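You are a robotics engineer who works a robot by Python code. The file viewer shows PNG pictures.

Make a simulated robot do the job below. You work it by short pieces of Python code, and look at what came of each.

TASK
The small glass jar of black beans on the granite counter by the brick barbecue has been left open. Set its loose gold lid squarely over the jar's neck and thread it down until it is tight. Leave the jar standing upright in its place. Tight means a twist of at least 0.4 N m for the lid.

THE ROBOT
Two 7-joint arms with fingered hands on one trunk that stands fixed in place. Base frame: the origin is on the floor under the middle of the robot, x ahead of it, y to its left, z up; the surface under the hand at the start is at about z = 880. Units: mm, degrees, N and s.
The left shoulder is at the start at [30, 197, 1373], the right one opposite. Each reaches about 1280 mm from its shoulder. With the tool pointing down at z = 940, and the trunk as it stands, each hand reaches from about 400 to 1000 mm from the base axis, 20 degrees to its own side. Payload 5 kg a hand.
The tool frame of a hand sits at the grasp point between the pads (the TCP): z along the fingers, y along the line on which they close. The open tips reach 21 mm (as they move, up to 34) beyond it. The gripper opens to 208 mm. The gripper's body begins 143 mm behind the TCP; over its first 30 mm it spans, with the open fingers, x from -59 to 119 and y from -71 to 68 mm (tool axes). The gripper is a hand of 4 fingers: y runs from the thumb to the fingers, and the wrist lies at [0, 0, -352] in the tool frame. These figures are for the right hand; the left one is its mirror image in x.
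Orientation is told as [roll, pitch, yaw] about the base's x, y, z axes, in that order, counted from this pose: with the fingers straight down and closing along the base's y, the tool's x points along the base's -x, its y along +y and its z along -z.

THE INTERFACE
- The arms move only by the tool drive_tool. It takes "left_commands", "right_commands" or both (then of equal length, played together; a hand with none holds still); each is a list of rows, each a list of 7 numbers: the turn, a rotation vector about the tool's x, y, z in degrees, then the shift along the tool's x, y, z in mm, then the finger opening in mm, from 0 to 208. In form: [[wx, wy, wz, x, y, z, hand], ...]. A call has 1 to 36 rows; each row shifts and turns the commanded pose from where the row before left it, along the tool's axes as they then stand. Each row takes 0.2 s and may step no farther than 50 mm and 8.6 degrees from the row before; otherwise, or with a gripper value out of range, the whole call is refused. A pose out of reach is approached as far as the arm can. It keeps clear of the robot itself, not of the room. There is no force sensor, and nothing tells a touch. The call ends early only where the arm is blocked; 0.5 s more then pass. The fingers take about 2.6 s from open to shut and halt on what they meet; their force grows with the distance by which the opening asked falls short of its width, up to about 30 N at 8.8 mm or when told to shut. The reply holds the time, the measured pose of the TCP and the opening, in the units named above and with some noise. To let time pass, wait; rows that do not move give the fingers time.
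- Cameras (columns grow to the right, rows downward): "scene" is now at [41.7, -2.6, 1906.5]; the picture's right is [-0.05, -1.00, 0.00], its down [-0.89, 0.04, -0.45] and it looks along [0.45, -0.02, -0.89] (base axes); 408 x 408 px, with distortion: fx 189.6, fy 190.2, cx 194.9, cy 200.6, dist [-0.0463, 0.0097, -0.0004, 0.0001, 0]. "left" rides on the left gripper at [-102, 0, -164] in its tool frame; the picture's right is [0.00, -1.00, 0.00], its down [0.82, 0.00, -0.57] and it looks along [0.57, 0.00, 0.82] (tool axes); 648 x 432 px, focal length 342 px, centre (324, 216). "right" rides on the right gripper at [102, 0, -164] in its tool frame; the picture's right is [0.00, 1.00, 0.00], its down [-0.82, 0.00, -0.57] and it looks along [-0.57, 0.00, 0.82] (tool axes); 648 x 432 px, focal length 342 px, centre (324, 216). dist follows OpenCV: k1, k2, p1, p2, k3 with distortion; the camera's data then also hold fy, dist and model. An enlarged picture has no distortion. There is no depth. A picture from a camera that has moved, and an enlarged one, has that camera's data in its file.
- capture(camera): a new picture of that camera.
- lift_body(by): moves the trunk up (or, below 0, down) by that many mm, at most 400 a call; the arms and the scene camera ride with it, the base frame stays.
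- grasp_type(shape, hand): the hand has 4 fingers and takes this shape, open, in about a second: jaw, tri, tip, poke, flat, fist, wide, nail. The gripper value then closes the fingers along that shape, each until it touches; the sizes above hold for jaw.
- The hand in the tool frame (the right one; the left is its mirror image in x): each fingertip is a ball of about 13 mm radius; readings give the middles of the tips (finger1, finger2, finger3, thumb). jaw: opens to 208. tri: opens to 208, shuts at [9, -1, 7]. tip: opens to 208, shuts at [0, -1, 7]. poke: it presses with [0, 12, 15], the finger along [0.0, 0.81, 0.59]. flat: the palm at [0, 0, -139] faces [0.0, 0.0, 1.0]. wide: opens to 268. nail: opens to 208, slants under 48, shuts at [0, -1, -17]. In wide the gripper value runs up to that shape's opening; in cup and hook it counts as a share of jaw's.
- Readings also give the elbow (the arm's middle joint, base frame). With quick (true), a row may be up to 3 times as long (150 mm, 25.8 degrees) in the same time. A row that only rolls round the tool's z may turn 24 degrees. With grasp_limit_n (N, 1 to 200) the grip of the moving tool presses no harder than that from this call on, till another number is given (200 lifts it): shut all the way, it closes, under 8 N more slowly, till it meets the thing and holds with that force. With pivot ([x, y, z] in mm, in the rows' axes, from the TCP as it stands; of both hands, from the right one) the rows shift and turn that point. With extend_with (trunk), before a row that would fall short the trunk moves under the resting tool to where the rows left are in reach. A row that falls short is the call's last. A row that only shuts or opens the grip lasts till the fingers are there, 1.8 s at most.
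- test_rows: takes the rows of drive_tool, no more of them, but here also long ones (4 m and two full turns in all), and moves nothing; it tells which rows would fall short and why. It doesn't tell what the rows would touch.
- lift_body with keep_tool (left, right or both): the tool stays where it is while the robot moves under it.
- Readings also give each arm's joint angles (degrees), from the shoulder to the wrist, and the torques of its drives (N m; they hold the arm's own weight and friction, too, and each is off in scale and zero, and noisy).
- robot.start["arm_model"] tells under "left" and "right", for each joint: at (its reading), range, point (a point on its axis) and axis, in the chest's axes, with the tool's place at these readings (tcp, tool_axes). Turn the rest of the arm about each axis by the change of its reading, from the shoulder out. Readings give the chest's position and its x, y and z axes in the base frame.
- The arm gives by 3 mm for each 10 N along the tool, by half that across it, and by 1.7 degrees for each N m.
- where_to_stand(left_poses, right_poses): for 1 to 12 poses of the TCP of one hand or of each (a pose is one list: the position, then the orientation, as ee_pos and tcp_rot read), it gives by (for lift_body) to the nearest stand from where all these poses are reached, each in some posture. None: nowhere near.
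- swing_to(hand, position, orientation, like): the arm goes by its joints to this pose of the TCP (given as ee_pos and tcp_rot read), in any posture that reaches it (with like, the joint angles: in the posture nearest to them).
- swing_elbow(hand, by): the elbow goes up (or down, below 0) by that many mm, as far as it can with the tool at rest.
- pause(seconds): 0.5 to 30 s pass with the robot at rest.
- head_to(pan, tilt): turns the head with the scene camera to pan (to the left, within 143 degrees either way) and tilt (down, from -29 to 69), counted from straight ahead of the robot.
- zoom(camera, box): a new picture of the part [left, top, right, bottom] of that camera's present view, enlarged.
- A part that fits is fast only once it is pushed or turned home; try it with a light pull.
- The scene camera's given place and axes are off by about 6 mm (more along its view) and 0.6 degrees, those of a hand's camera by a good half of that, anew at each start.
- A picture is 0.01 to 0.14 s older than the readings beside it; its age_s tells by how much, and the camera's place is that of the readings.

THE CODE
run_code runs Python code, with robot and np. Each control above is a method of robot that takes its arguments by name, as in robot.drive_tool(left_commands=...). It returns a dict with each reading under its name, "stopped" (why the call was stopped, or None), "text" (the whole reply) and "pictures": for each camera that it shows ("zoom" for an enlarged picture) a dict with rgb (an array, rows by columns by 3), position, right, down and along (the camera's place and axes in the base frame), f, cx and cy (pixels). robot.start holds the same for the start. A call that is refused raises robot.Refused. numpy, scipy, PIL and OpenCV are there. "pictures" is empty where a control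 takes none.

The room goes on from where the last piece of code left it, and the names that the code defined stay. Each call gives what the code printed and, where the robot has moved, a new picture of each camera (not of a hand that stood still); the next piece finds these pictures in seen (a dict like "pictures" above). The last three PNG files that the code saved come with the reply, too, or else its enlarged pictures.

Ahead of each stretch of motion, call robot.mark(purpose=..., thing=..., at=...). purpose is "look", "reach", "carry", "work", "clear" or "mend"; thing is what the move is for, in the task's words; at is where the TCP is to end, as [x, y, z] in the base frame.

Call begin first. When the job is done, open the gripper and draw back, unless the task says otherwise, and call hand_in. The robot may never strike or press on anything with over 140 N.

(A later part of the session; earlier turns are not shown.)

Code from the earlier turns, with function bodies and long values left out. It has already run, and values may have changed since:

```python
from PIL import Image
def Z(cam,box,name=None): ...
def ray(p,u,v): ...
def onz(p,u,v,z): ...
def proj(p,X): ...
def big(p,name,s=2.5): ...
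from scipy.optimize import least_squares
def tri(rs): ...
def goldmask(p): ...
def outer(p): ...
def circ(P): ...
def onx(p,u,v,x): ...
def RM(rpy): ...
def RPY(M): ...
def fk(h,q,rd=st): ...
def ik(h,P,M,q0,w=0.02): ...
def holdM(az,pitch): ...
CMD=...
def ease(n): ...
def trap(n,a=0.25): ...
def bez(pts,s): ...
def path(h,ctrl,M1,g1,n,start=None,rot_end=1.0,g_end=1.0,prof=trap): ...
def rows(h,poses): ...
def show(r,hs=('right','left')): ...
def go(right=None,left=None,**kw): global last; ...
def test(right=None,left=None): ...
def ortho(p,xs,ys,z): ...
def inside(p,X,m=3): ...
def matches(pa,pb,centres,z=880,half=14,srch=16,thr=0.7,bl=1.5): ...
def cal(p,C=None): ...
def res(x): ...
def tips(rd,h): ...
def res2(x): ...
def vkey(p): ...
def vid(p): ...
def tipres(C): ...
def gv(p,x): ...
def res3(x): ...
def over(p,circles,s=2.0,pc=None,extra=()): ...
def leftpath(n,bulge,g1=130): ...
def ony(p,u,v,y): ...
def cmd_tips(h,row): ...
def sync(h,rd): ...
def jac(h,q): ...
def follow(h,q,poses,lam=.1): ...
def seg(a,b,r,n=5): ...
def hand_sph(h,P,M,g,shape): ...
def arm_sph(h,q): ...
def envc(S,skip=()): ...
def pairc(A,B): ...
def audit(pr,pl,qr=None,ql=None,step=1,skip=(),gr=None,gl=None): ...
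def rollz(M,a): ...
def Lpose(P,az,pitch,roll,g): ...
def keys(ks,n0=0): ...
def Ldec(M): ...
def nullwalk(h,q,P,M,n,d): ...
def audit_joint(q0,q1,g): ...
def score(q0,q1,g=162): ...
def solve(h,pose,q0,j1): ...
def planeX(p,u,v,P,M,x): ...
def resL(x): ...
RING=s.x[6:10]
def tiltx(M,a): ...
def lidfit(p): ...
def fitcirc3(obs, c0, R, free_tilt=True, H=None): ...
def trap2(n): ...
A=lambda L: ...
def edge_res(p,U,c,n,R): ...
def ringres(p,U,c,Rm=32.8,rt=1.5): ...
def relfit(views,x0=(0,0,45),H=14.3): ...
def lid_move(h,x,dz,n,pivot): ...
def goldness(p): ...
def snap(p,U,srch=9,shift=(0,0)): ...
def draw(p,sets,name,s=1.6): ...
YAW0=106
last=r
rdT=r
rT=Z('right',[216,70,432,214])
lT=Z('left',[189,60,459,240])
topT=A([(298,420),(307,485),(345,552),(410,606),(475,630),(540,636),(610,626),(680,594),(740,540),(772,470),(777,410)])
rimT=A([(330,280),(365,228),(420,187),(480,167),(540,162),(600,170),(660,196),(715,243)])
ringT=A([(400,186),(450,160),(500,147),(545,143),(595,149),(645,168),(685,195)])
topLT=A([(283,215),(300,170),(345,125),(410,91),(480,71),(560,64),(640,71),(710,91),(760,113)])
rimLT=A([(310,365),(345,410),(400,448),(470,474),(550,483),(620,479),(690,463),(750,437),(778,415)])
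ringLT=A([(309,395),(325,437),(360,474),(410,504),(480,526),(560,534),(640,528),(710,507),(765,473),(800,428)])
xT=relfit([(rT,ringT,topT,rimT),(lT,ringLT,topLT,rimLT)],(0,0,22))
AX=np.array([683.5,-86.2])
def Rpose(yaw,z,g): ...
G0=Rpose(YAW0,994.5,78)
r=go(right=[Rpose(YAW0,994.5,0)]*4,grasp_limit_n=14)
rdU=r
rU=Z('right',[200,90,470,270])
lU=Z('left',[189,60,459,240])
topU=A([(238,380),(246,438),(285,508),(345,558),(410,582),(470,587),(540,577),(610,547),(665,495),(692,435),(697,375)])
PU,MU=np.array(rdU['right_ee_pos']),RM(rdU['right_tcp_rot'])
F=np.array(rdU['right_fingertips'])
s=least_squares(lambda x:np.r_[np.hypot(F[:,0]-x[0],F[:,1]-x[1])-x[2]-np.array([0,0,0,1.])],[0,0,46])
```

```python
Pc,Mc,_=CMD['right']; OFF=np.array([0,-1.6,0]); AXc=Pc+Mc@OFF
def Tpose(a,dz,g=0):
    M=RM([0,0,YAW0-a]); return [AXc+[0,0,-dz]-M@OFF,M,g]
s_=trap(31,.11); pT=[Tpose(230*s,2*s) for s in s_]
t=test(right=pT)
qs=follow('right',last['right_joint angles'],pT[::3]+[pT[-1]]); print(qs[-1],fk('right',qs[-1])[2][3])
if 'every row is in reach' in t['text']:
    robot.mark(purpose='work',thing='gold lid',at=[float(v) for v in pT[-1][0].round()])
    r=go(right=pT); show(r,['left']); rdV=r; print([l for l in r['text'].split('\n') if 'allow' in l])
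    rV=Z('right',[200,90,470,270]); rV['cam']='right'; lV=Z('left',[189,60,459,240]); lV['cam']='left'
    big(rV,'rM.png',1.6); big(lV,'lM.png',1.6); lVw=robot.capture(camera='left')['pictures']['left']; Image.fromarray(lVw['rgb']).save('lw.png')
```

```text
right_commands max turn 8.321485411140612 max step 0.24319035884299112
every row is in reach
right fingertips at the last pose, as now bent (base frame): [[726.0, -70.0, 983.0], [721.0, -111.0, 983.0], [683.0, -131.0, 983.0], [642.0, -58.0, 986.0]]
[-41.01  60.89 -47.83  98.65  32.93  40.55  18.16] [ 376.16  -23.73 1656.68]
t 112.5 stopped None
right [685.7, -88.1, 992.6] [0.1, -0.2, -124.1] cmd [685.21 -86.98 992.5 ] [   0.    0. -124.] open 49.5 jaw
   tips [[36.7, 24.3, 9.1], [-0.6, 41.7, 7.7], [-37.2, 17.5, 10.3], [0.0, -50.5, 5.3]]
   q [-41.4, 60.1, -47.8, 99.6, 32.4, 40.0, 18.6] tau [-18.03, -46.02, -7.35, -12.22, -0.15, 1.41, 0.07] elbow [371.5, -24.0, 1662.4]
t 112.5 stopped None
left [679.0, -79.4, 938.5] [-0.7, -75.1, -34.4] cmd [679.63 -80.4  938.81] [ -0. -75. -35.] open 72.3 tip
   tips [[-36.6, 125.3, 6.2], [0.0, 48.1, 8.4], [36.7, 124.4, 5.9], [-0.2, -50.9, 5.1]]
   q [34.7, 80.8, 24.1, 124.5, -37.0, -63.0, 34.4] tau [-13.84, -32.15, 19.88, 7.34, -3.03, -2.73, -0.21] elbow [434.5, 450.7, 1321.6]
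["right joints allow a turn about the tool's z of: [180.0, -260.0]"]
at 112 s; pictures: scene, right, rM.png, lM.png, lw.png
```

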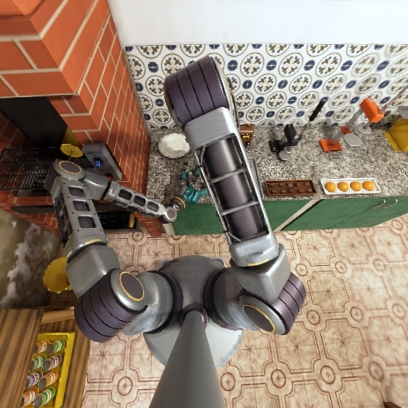

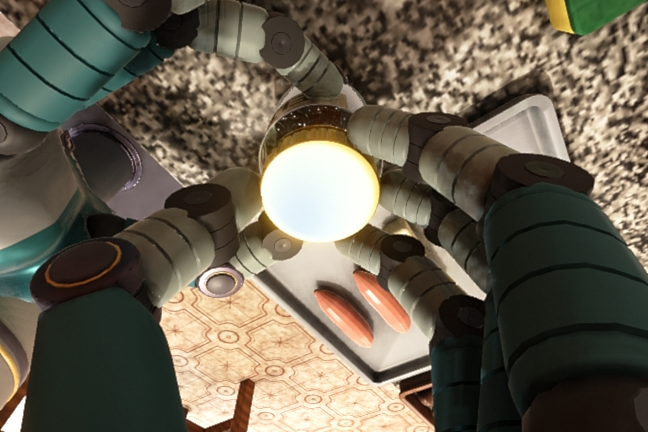

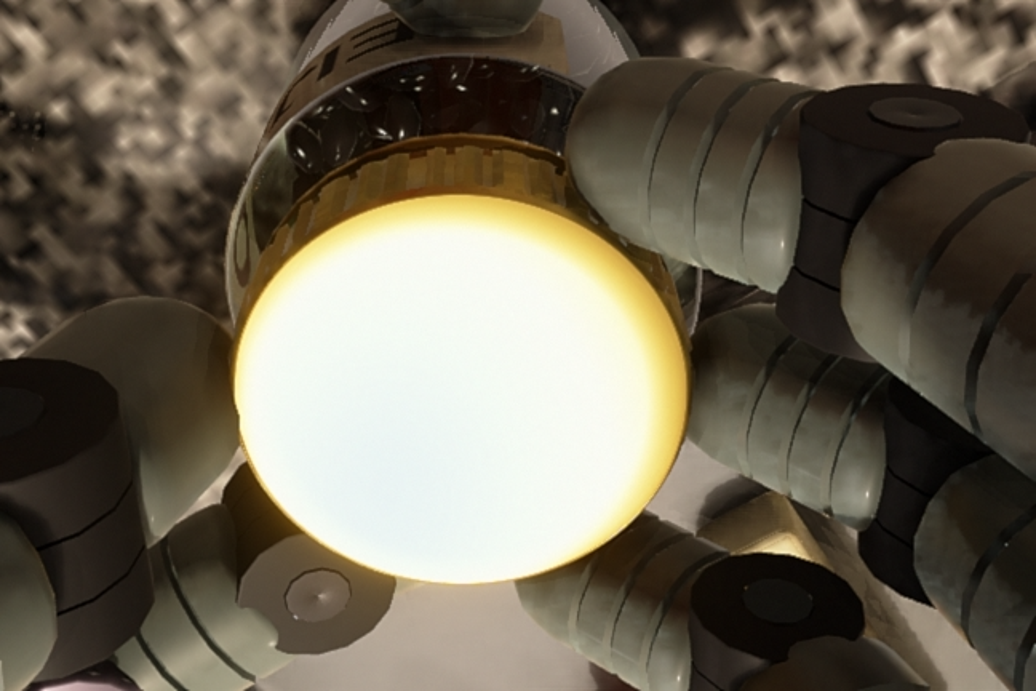

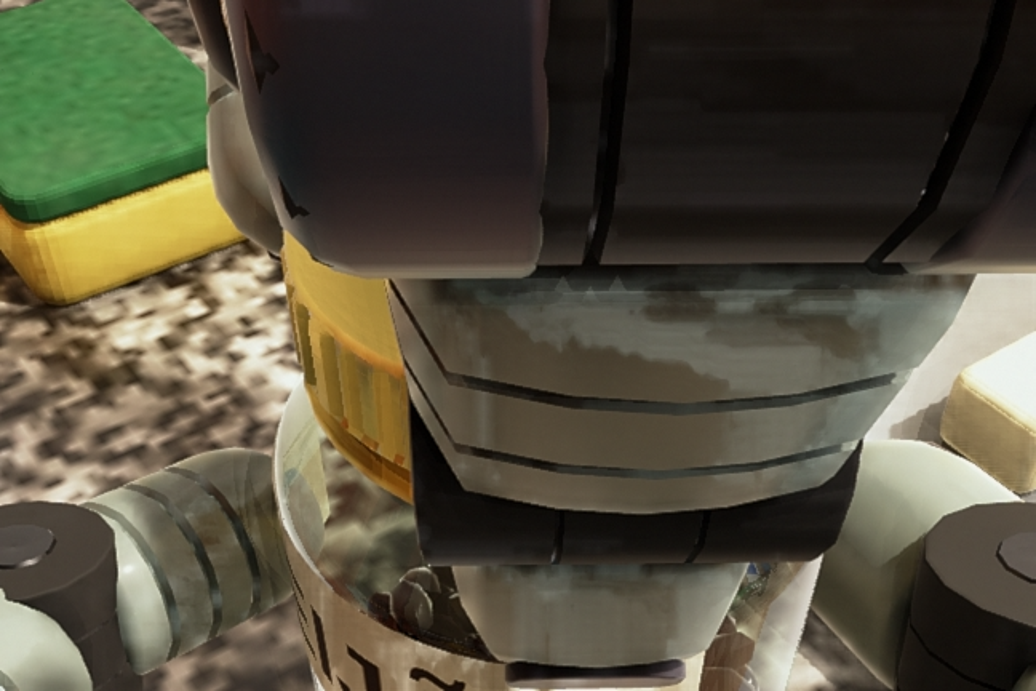

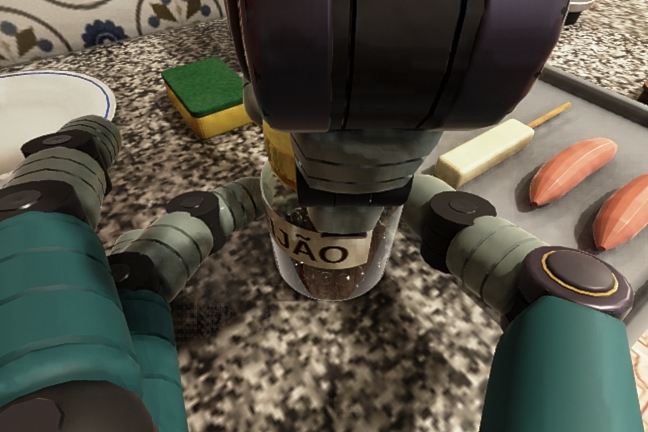

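```python
ang=230.; dz=2.0
def turn(da,ddz,n,**kw):
    global ang,dz
    ps=[Tpose(ang+da*s,dz+ddz*s) for s in trap(n,.2)]
    r=go(right=ps,**kw); ang+=da; dz+=ddz
    print('angle',ang,'yaw lag',round((r['right_tcp_rot'][2]-(YAW0-ang)+180)%360-180,1),'tau7',r['right_joint torques'][6],'left tau',r['left_joint torques'],r['left_ee_pos'],r['left_tcp_rot']); return r
for i in range(3):
    r=turn(45,.5,7)
    if r['stopped'] or abs(r['right_joint torques'][6])>.25: break
rdW=r
rW=Z('right',[200,90,470,270]); rW['cam']='right'; lW=Z('left',[189,100,459,280]); lW['cam']='left'
big(rW,'rM.png',1.6); big(lW,'lM.png',1.6)
```

```text
t 114.3 stopped None
right [685.6, -87.4, 991.8] [0.2, -0.3, -168.1] cmd [684.19 -87.66 992.  ] [   0.    0. -169.] open 48.4 jaw
   tips [[36.9, 20.0, 8.2], [-0.1, 40.2, 7.4], [-37.5, 20.1, 10.3], [0.0, -50.5, 5.3]]
   q [-46.5, 66.1, -57.0, 99.5, 45.2, 45.3, 53.5] tau [-18.53, -45.45, -10.7, -11.89, 0.57, 1.23, 0.54] elbow [363.5, 25.8, 1638.3]
angle 275.0 yaw lag 0.9 tau7 0.54 left tau [-14.11, -31.97, 19.91, 7.63, -3.19, -2.89, 0.02] [678.9, -79.7, 938.5] [-0.2, -74.9, -35.8]
at 114 s; pictures: scene, right, rM.png, lM.png
```

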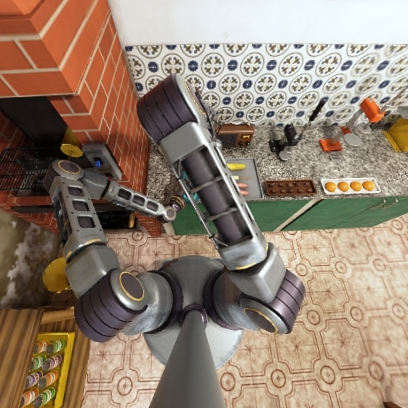

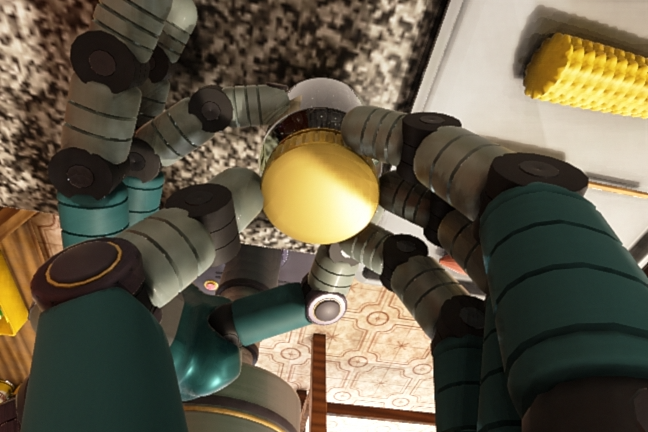

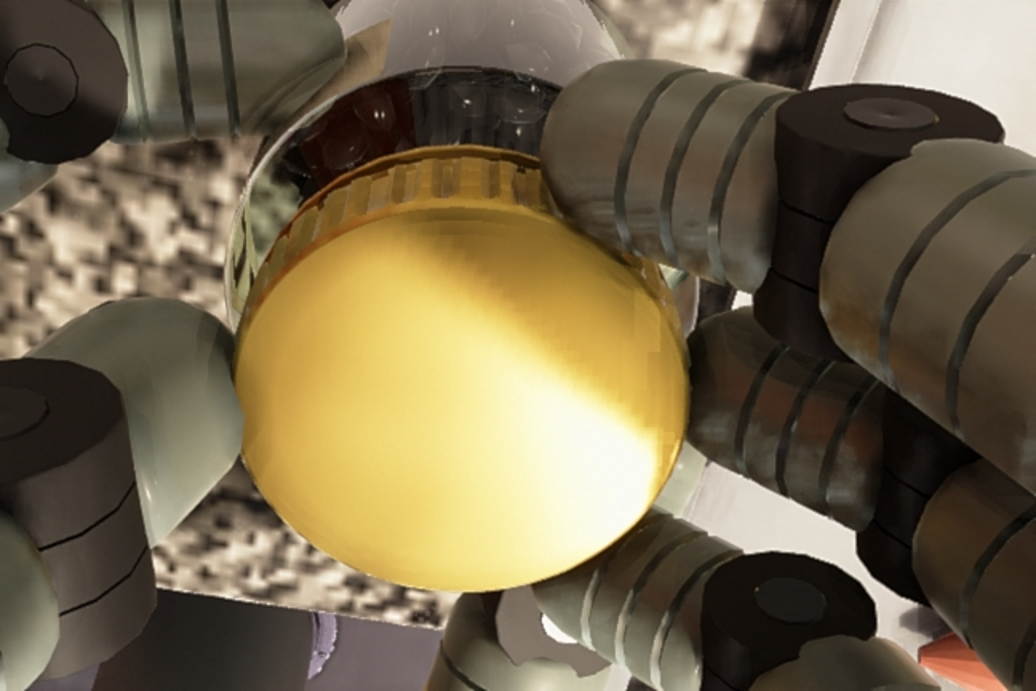

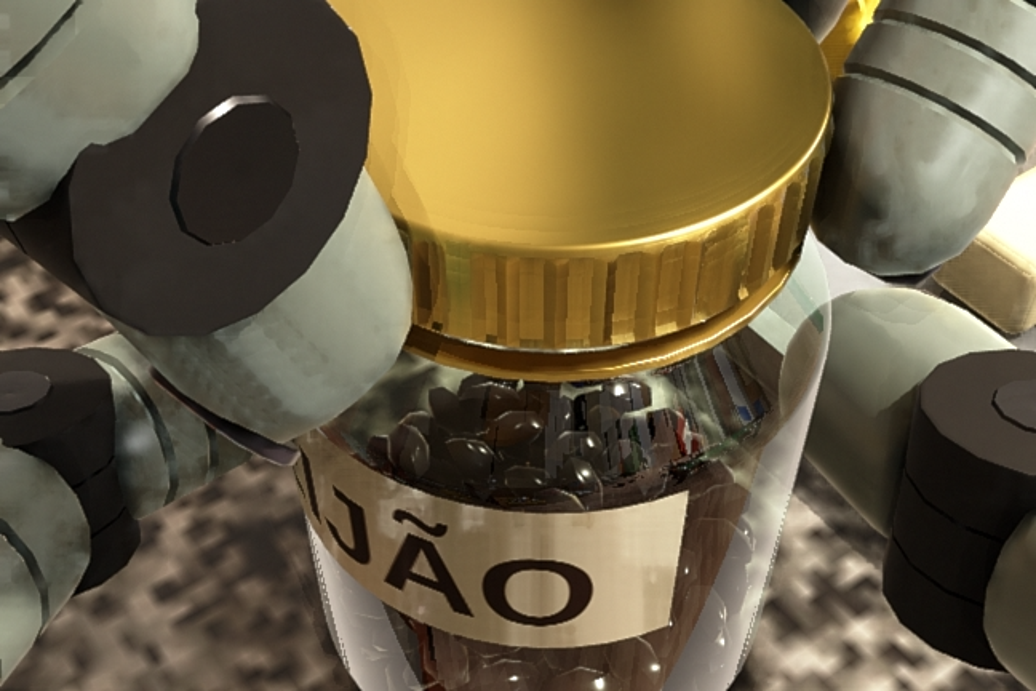

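```python
r=turn(7,0,4,grasp_limit_n=20); rdX=r
rX=Z('right',[200,90,470,270]); rX['cam']='right'; lX=Z('left',[189,100,459,280]); lX['cam']='left'
big(rX,'rM.png',1.6); big(lX,'lM.png',1.6)
```

```text
t 115.4 stopped None
right [684.1, -86.7, 991.1] [0.3, -0.2, -174.8] cmd [684.   -87.69 992.  ] [   0.    0. -176.] open 48.3 jaw
   tips [[36.2, 20.2, 7.1], [-0.1, 40.2, 7.4], [-37.5, 20.1, 10.3], [0.4, -49.2, 5.0]]
   q [-47.2, 66.8, -58.1, 99.7, 46.7, 45.9, 59.2] tau [-18.59, -44.95, -10.91, -11.76, 0.75, 1.76, 0.62] elbow [361.1, 33.7, 1633.3]
angle 282.0 yaw lag 1.2 tau7 0.62 left tau [-14.1, -31.63, 19.75, 7.14, -2.96, -3.04, 0.14] [678.5, -79.7, 938.6] [0.2, -75.0, -36.4]
at 115 s; pictures: scene, right, rM.png, lM.png
```

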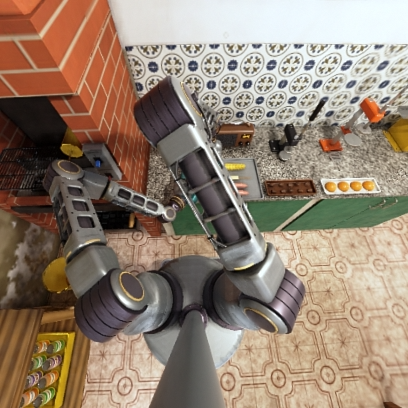

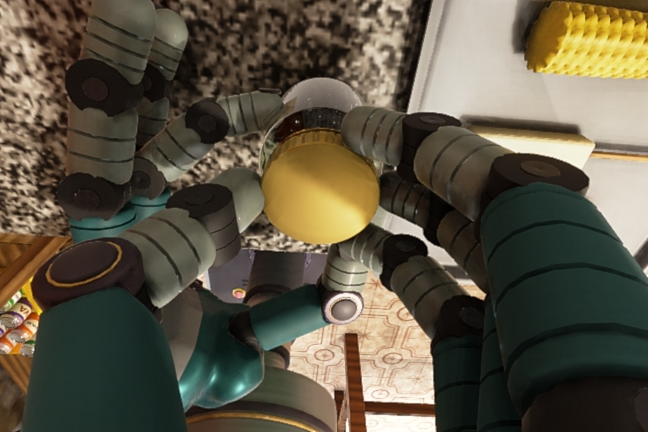

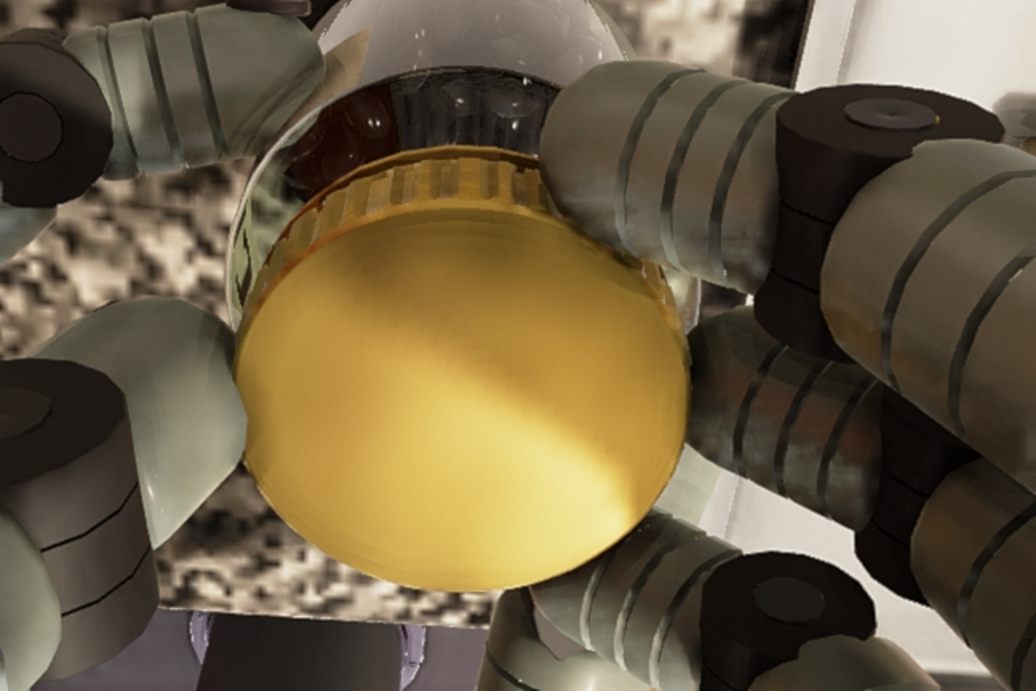

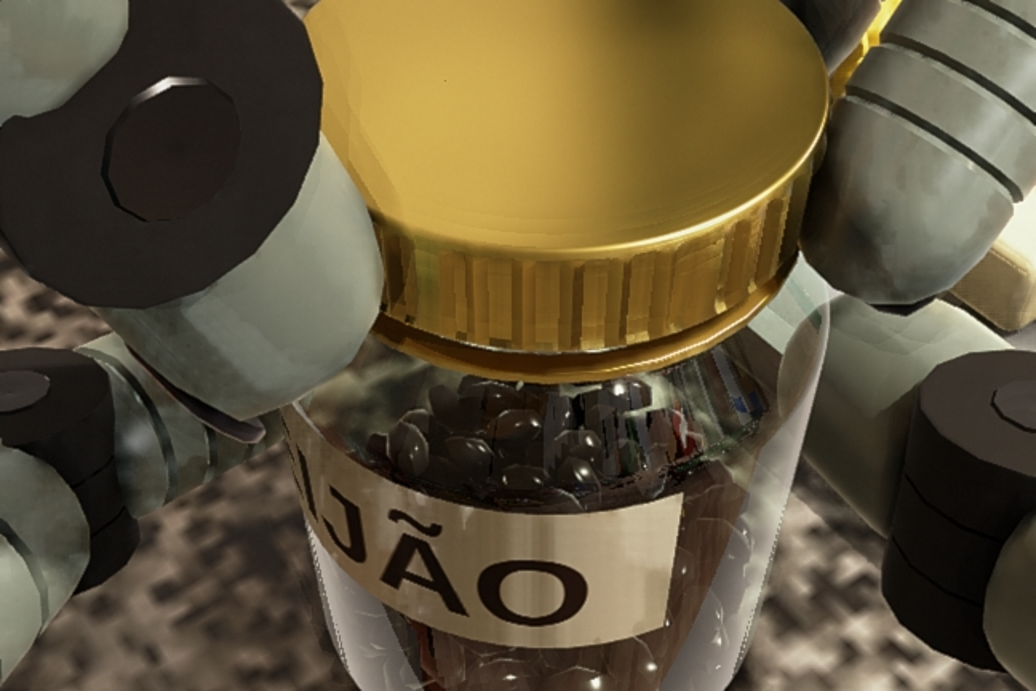

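```python
r=turn(9,0,4); rdY=r
rr=[robot.pause(seconds=0.5)]; print([(x['right_joint torques'][6],x['right_tcp_rot'],x['left_tcp_rot']) for x in rr]); last=rr[-1]
rY=Z('right',[200,90,470,270]); rY['cam']='right'; lY=Z('left',[189,100,459,280]); lY['cam']='left'
big(rY,'rM.png',1.6); big(lY,'lM.png',1.6)
```

```text
t 116.6 stopped None
right [684.0, -86.8, 991.0] [0.3, -0.2, 176.9] cmd [683.75 -87.68 992.  ] [  0.   0. 175.] open 48.1 jaw
   tips [[36.2, 20.2, 7.1], [-0.1, 40.2, 7.4], [-37.5, 20.1, 10.3], [0.4, -49.2, 5.0]]
   q [-47.8, 67.8, -59.4, 99.7, 48.5, 46.8, 66.3] tau [-17.36, -46.04, -12.4, -11.11, 0.66, 1.05, 0.92] elbow [361.6, 37.4, 1628.3]
angle 291.0 yaw lag 1.9 tau7 0.92 left tau [-12.87, -32.21, 19.76, 6.78, -2.5, -3.35, 0.16] [678.4, -79.9, 939.7] [0.3, -75.0, -36.9]
[(0.91, [0.3, -0.2, 177.0], [0.3, -75.0, -36.8])]
at 117 s; pictures: scene, right, rM.png, lM.png
```

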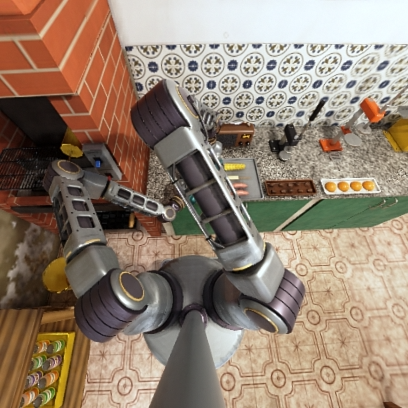

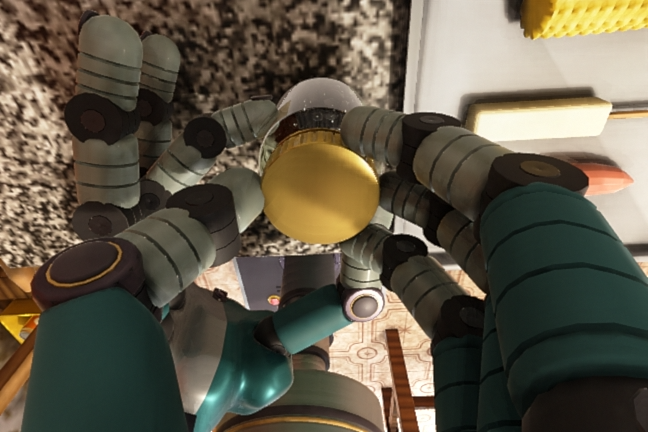

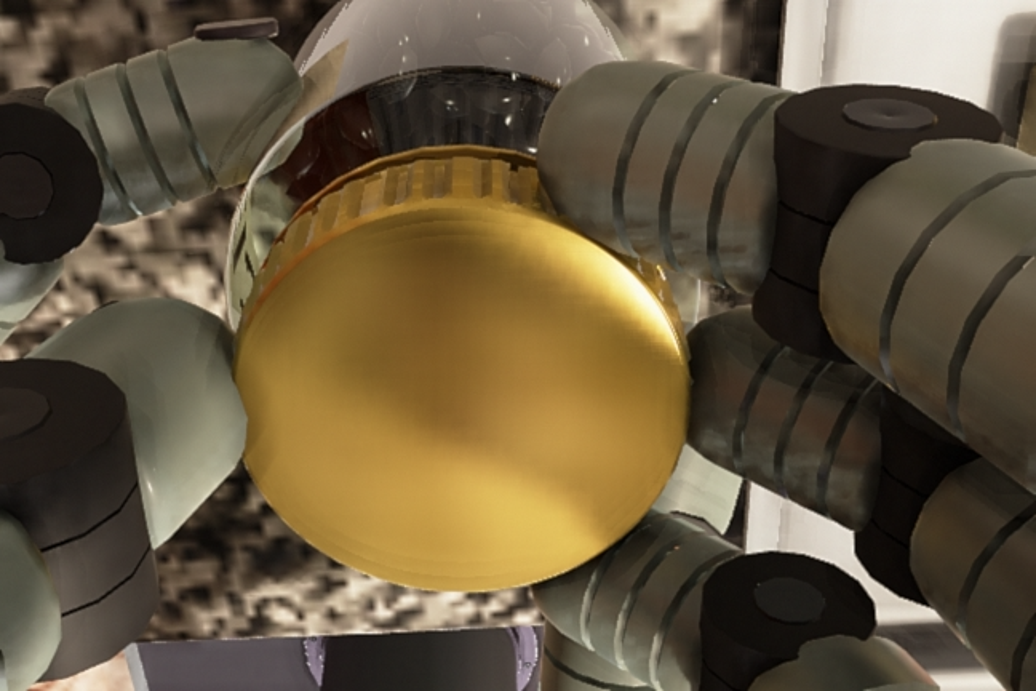

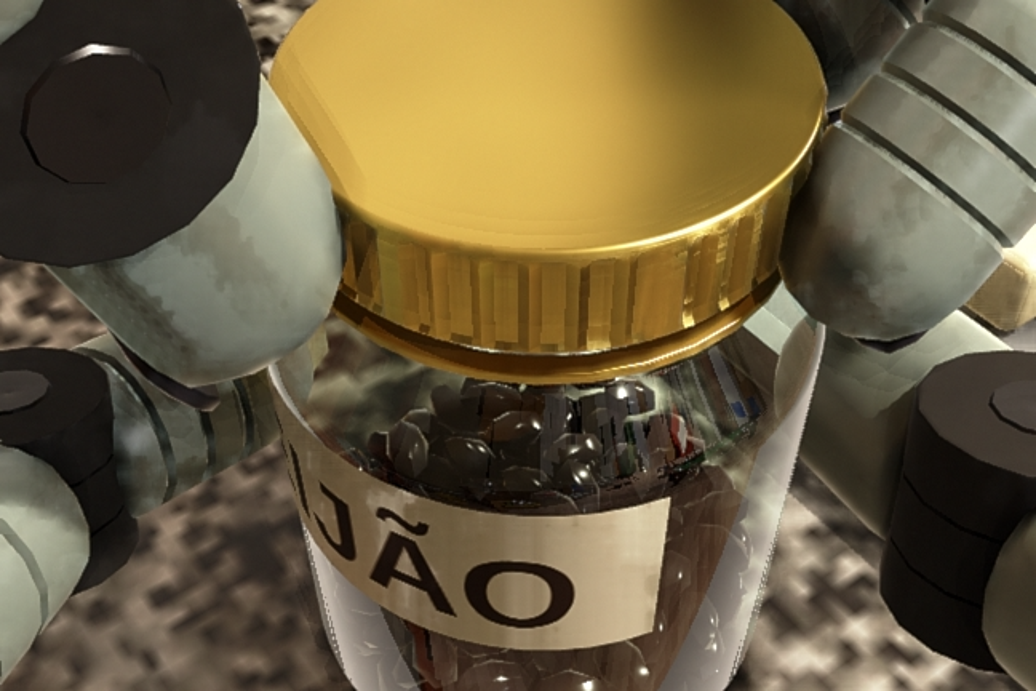

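```python
PRc,MRc,_=CMD['right']; PLc,MLc,_=CMD['left']
n=14
oR=[PRc,MRc,84.]
pR=path('right',[PRc+[0,0,100],PRc+[0,-50,150]],MRc,100,11,start=oR); pR+=[pR[-1]]*(n-len(pR))
oL=[[PLc,MLc,g] for g in (66,78,92,104,110)]
pL=oL+path('left',[PLc-115*MLc[:,2]+[0,0,10]],MLc,120,n-len(oL),start=oL[-1])
qq=audit(pR,pL,step=2,gl=79); t=test(right=pR,left=pL)
```

```text
1 L [680 -80 939] [ 35  81  24 123 -37 -62  35] ('jar', -2) ('switch', 31) | R [684 -88 996] j7 67 ('neck', 5) | hands 20 arms 213
3 L [680 -80 939] [ 35  81  24 123 -37 -62  35] ('jar', 5) ('switch', 31) | R [ 684  -89 1024] j7 68 ('neck', 19) | hands 47 arms 214
5 L [680 -80 939] [ 35  81  24 123 -37 -62  35] ('jar', 14) ('switch', 31) | R [ 684  -95 1063] j7 69 ('neck', 53) | hands 72 arms 216
7 L [668 -72 944] [ 35  80  24 125 -38 -63  34] ('jar', 16) ('switch', 38) | R [ 684 -108 1100] j7 69 ('neck', 88) | hands 100 arms 219
9 L [641 -53 956] [ 38  78  22 130 -39 -65  34] ('jar', 31) ('switch', 56) | R [ 684 -128 1131] j7 69 ('neck', 119) | hands 142 arms 225
11 L [614 -34 967] [ 40  77  21 134 -41 -67  33] ('counter', 43) ('switch', 76) | R [ 684 -138 1142] j7 69 ('neck', 130) | hands 168 arms 227
13 L [592 -19 977] [ 42  75  20 137 -43 -68  32] ('counter', 52) ('switch', 94) | R [ 684 -138 1142] j7 69 ('neck', 130) | hands 173 arms 227
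14 L [589 -17 979] [ 42  75  19 138 -43 -68  32] ('counter', 54) ('switch', 97) | R [ 684 -138 1142] j7 69 ('neck', 130) | hands 174 arms 227
right_commands max turn 0.0 max step 19.617593631890504
left_commands max turn 0.0 max step 17.40751264252078
every row is in reach
left fingertips at the last pose, as now bent (base frame): [[673.0, 76.0, 1013.0], [624.0, 18.0, 976.0], [657.0, 87.0, 941.0], [563.0, -60.0, 978.0]]
right fingertips at the last pose, as now bent (base frame): [[719.0, -161.0, 1135.0], [680.0, -177.0, 1135.0], [645.0, -154.0, 1132.0], [688.0, -89.0, 1137.0]]
at 117 s; pictures: scene
```

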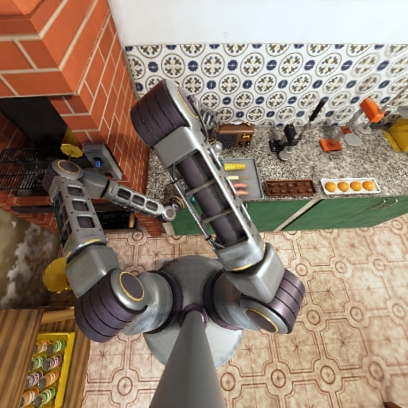

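```python
robot.mark(purpose='clear',thing='gold lid',at=[float(v) for v in pR[-1][0].round()])
r=go(right=[oR])
if min(t[1] for t in r['right_fingertips'][:3])<44:
    r=go(right=[oR,oR])
r=go(right=pR,left=pL); rdZ=r
lZ=Z('left',[200,20,470,200]); lZ['cam']='left'; big(lZ,'lM.png',1.6)
rZ=Z('right',[150,20,450,220]); rZ['cam']='right'; big(rZ,'rM.png',1.6)
sZ=Z('scene',[60,110,280,230]); sZ['cam']='scene'; big(sZ,'sZ.png',2.6)
```

```text
t 119.7 stopped None
right [683.4, -88.2, 990.5] [0.2, -0.2, 175.2] cmd [683.75 -87.68 992.  ] [  0.   0. 175.] open 84.6 jaw
   tips [[37.7, 54.7, 8.4], [0.3, 54.6, 8.6], [-36.8, 55.2, 7.1], [-0.4, -57.5, 5.5]]
   q [-47.9, 67.9, -59.7, 99.8, 48.9, 46.9, 67.7] tau [-16.32, -44.33, -13.25, -10.99, -0.45, 0.38, 0.05] elbow [358.9, 39.5, 1626.9]
t 123.4 stopped None
right [683.3, -137.6, 1142.1] [0.2, -0.2, 175.2] cmd [ 683.75 -137.68 1142.  ] [  0.   0. 175.] open 98.6 jaw
   tips [[37.2, 62.4, 7.9], [0.3, 61.5, 7.8], [-37.1, 62.4, 7.7], [-0.3, -65.6, 5.0]]
   q [-52.8, 58.6, -70.6, 99.0, 40.3, 58.4, 68.8] tau [-15.59, -37.93, -13.67, -14.6, -0.5, 0.4, 0.0] elbow [315.9, 8.5, 1698.5]
left [590.0, -16.9, 977.0] [-0.3, -75.0, -34.6] cmd [588.64 -16.69 978.58] [ -0. -75. -35.] open 118.8 tip
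   tips [[-36.5, 161.0, -15.3], [0.1, 72.4, 8.2], [37.1, 164.5, -19.2], [0.6, -75.3, 6.5]]
   q [42.2, 75.0, 19.6, 138.4, -43.3, -68.4, 31.4] tau [-11.4, -29.21, 16.99, 11.31, -3.81, -2.78, -0.22] elbow [392.7, 512.2, 1348.4]
at 123 s; pictures: scene, right, left, lM.png, rM.png, sZ.png
```

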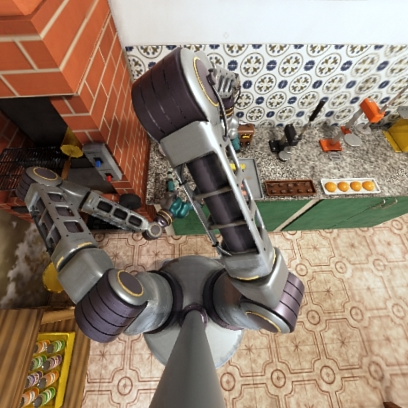

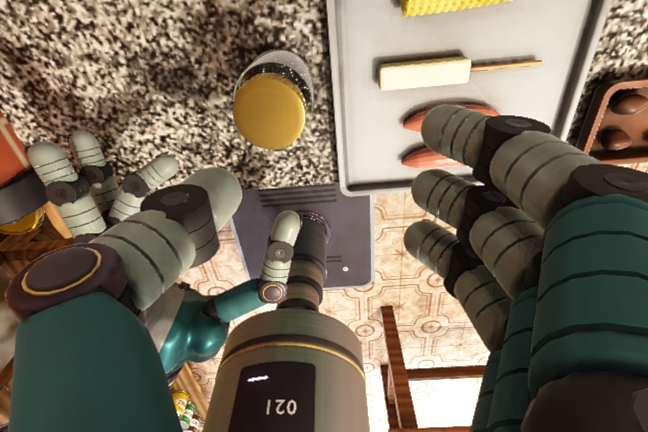

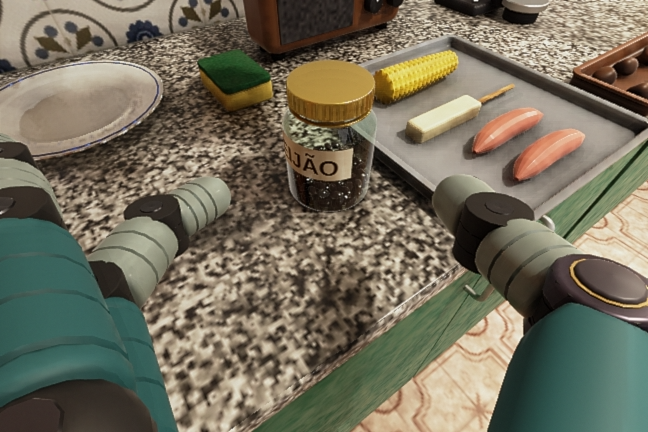

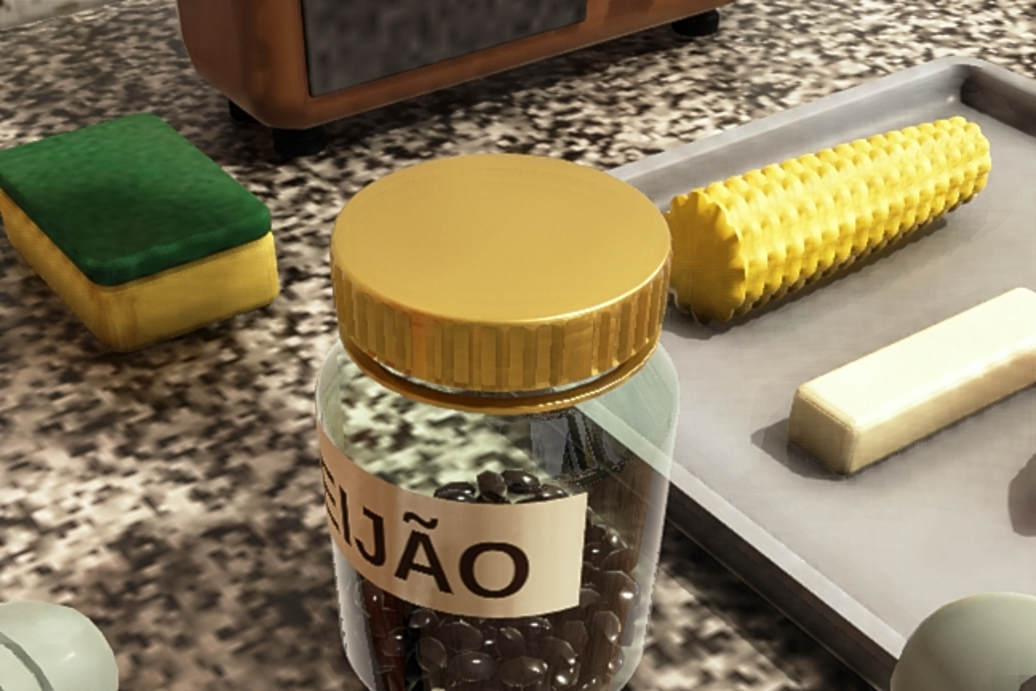

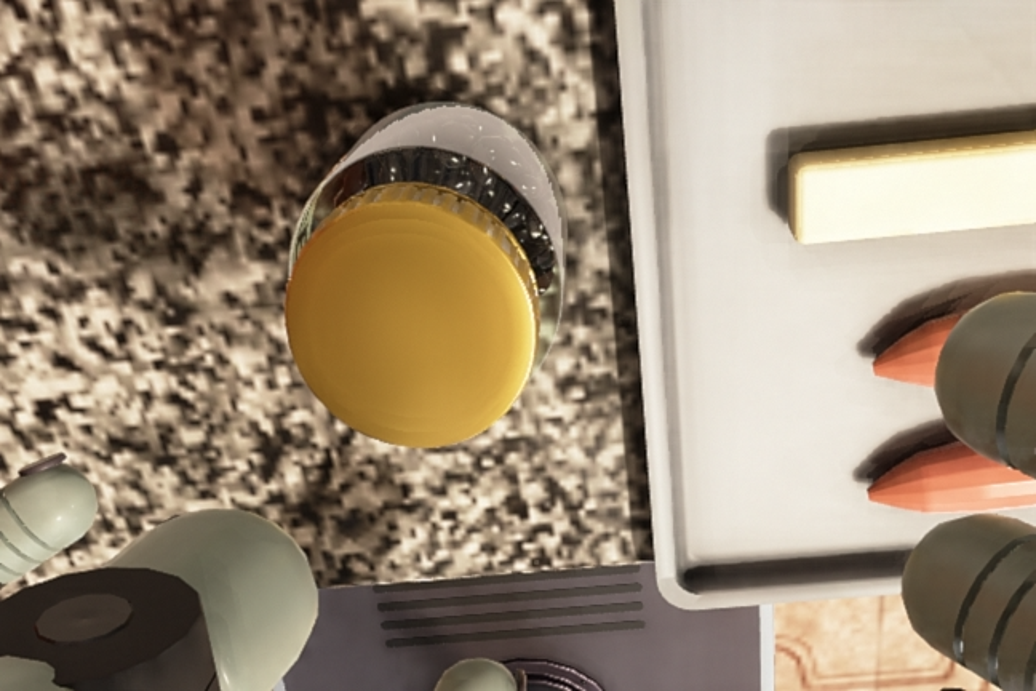

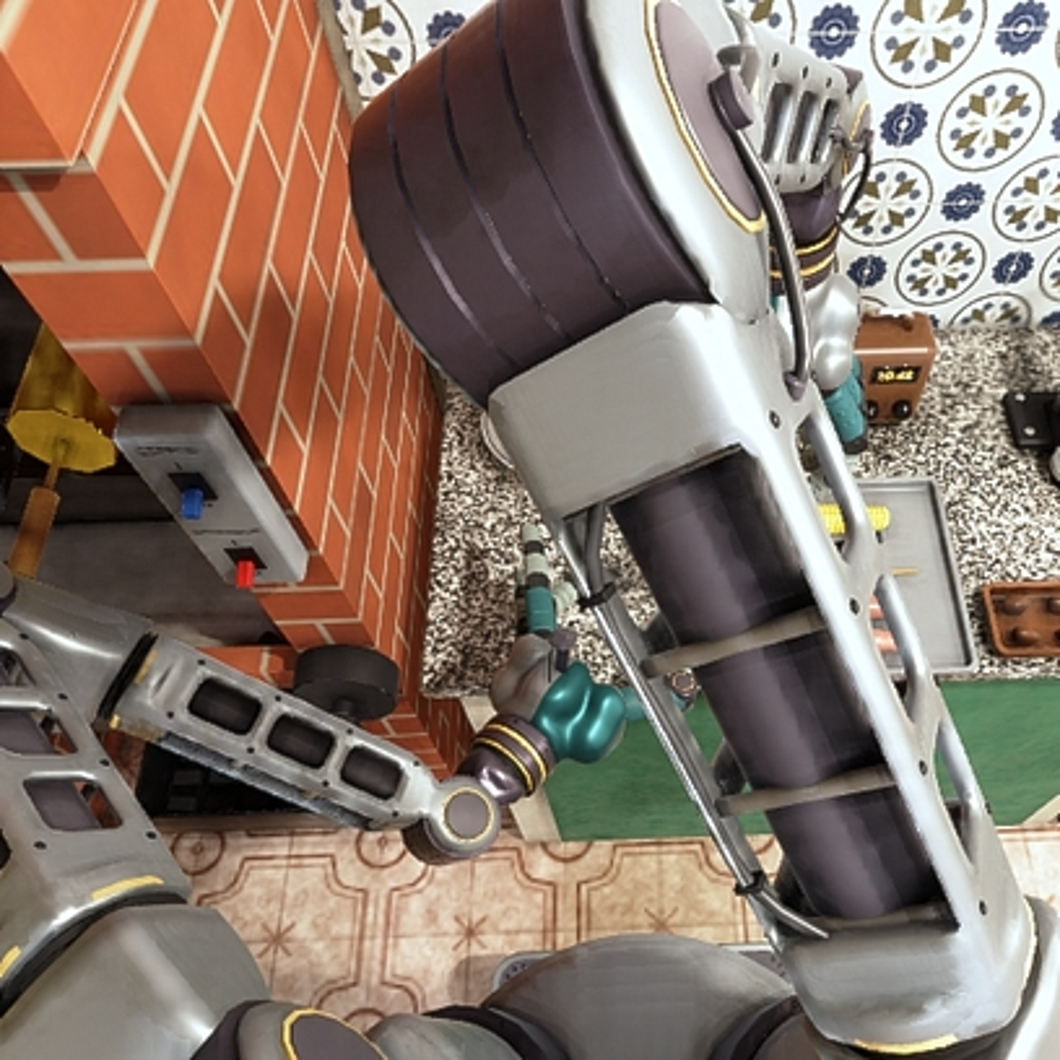

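```python
topZ=A([(286,315),(300,375),(345,424),(420,448),(480,432),(522,390),(536,330),(520,268),(470,217),(400,199),(335,219),(298,265)])
print('lid',np.array(circ(np.array([onz(cal(rZ),*u,992.5) for u in topZ]))))
topLZ=A([(332,235),(345,203),(385,175),(440,158),(500,153),(560,158),(620,178),(658,207),(671,240)])
rimLZ=A([(342,335),(370,360),(420,382),(500,392),(570,385),(625,362),(657,335)])
ringLZ=A([(343,345),(365,375),(410,399),(460,411),(505,414),(560,409),(610,390),(645,362)])
x=relfit([(lZ,ringLZ,topLZ,rimLZ)],(0,0,19))
```

```text
lid [684.3  -86.06  33.75   0.35]
lid top rel. ring [-4.21  3.   21.79] tilt [0.3  0.23] Rring,Rlid,H [32.33 33.28 14.41] cam shifts [-0.29 -0.83  0.62] rms 0.13 sd [2.27 1.66 1.57 0.51 0.44]
at 123 s; pictures: none, as the robot has not moved
```

Request:
hand_in()

```text
Handed in.
```

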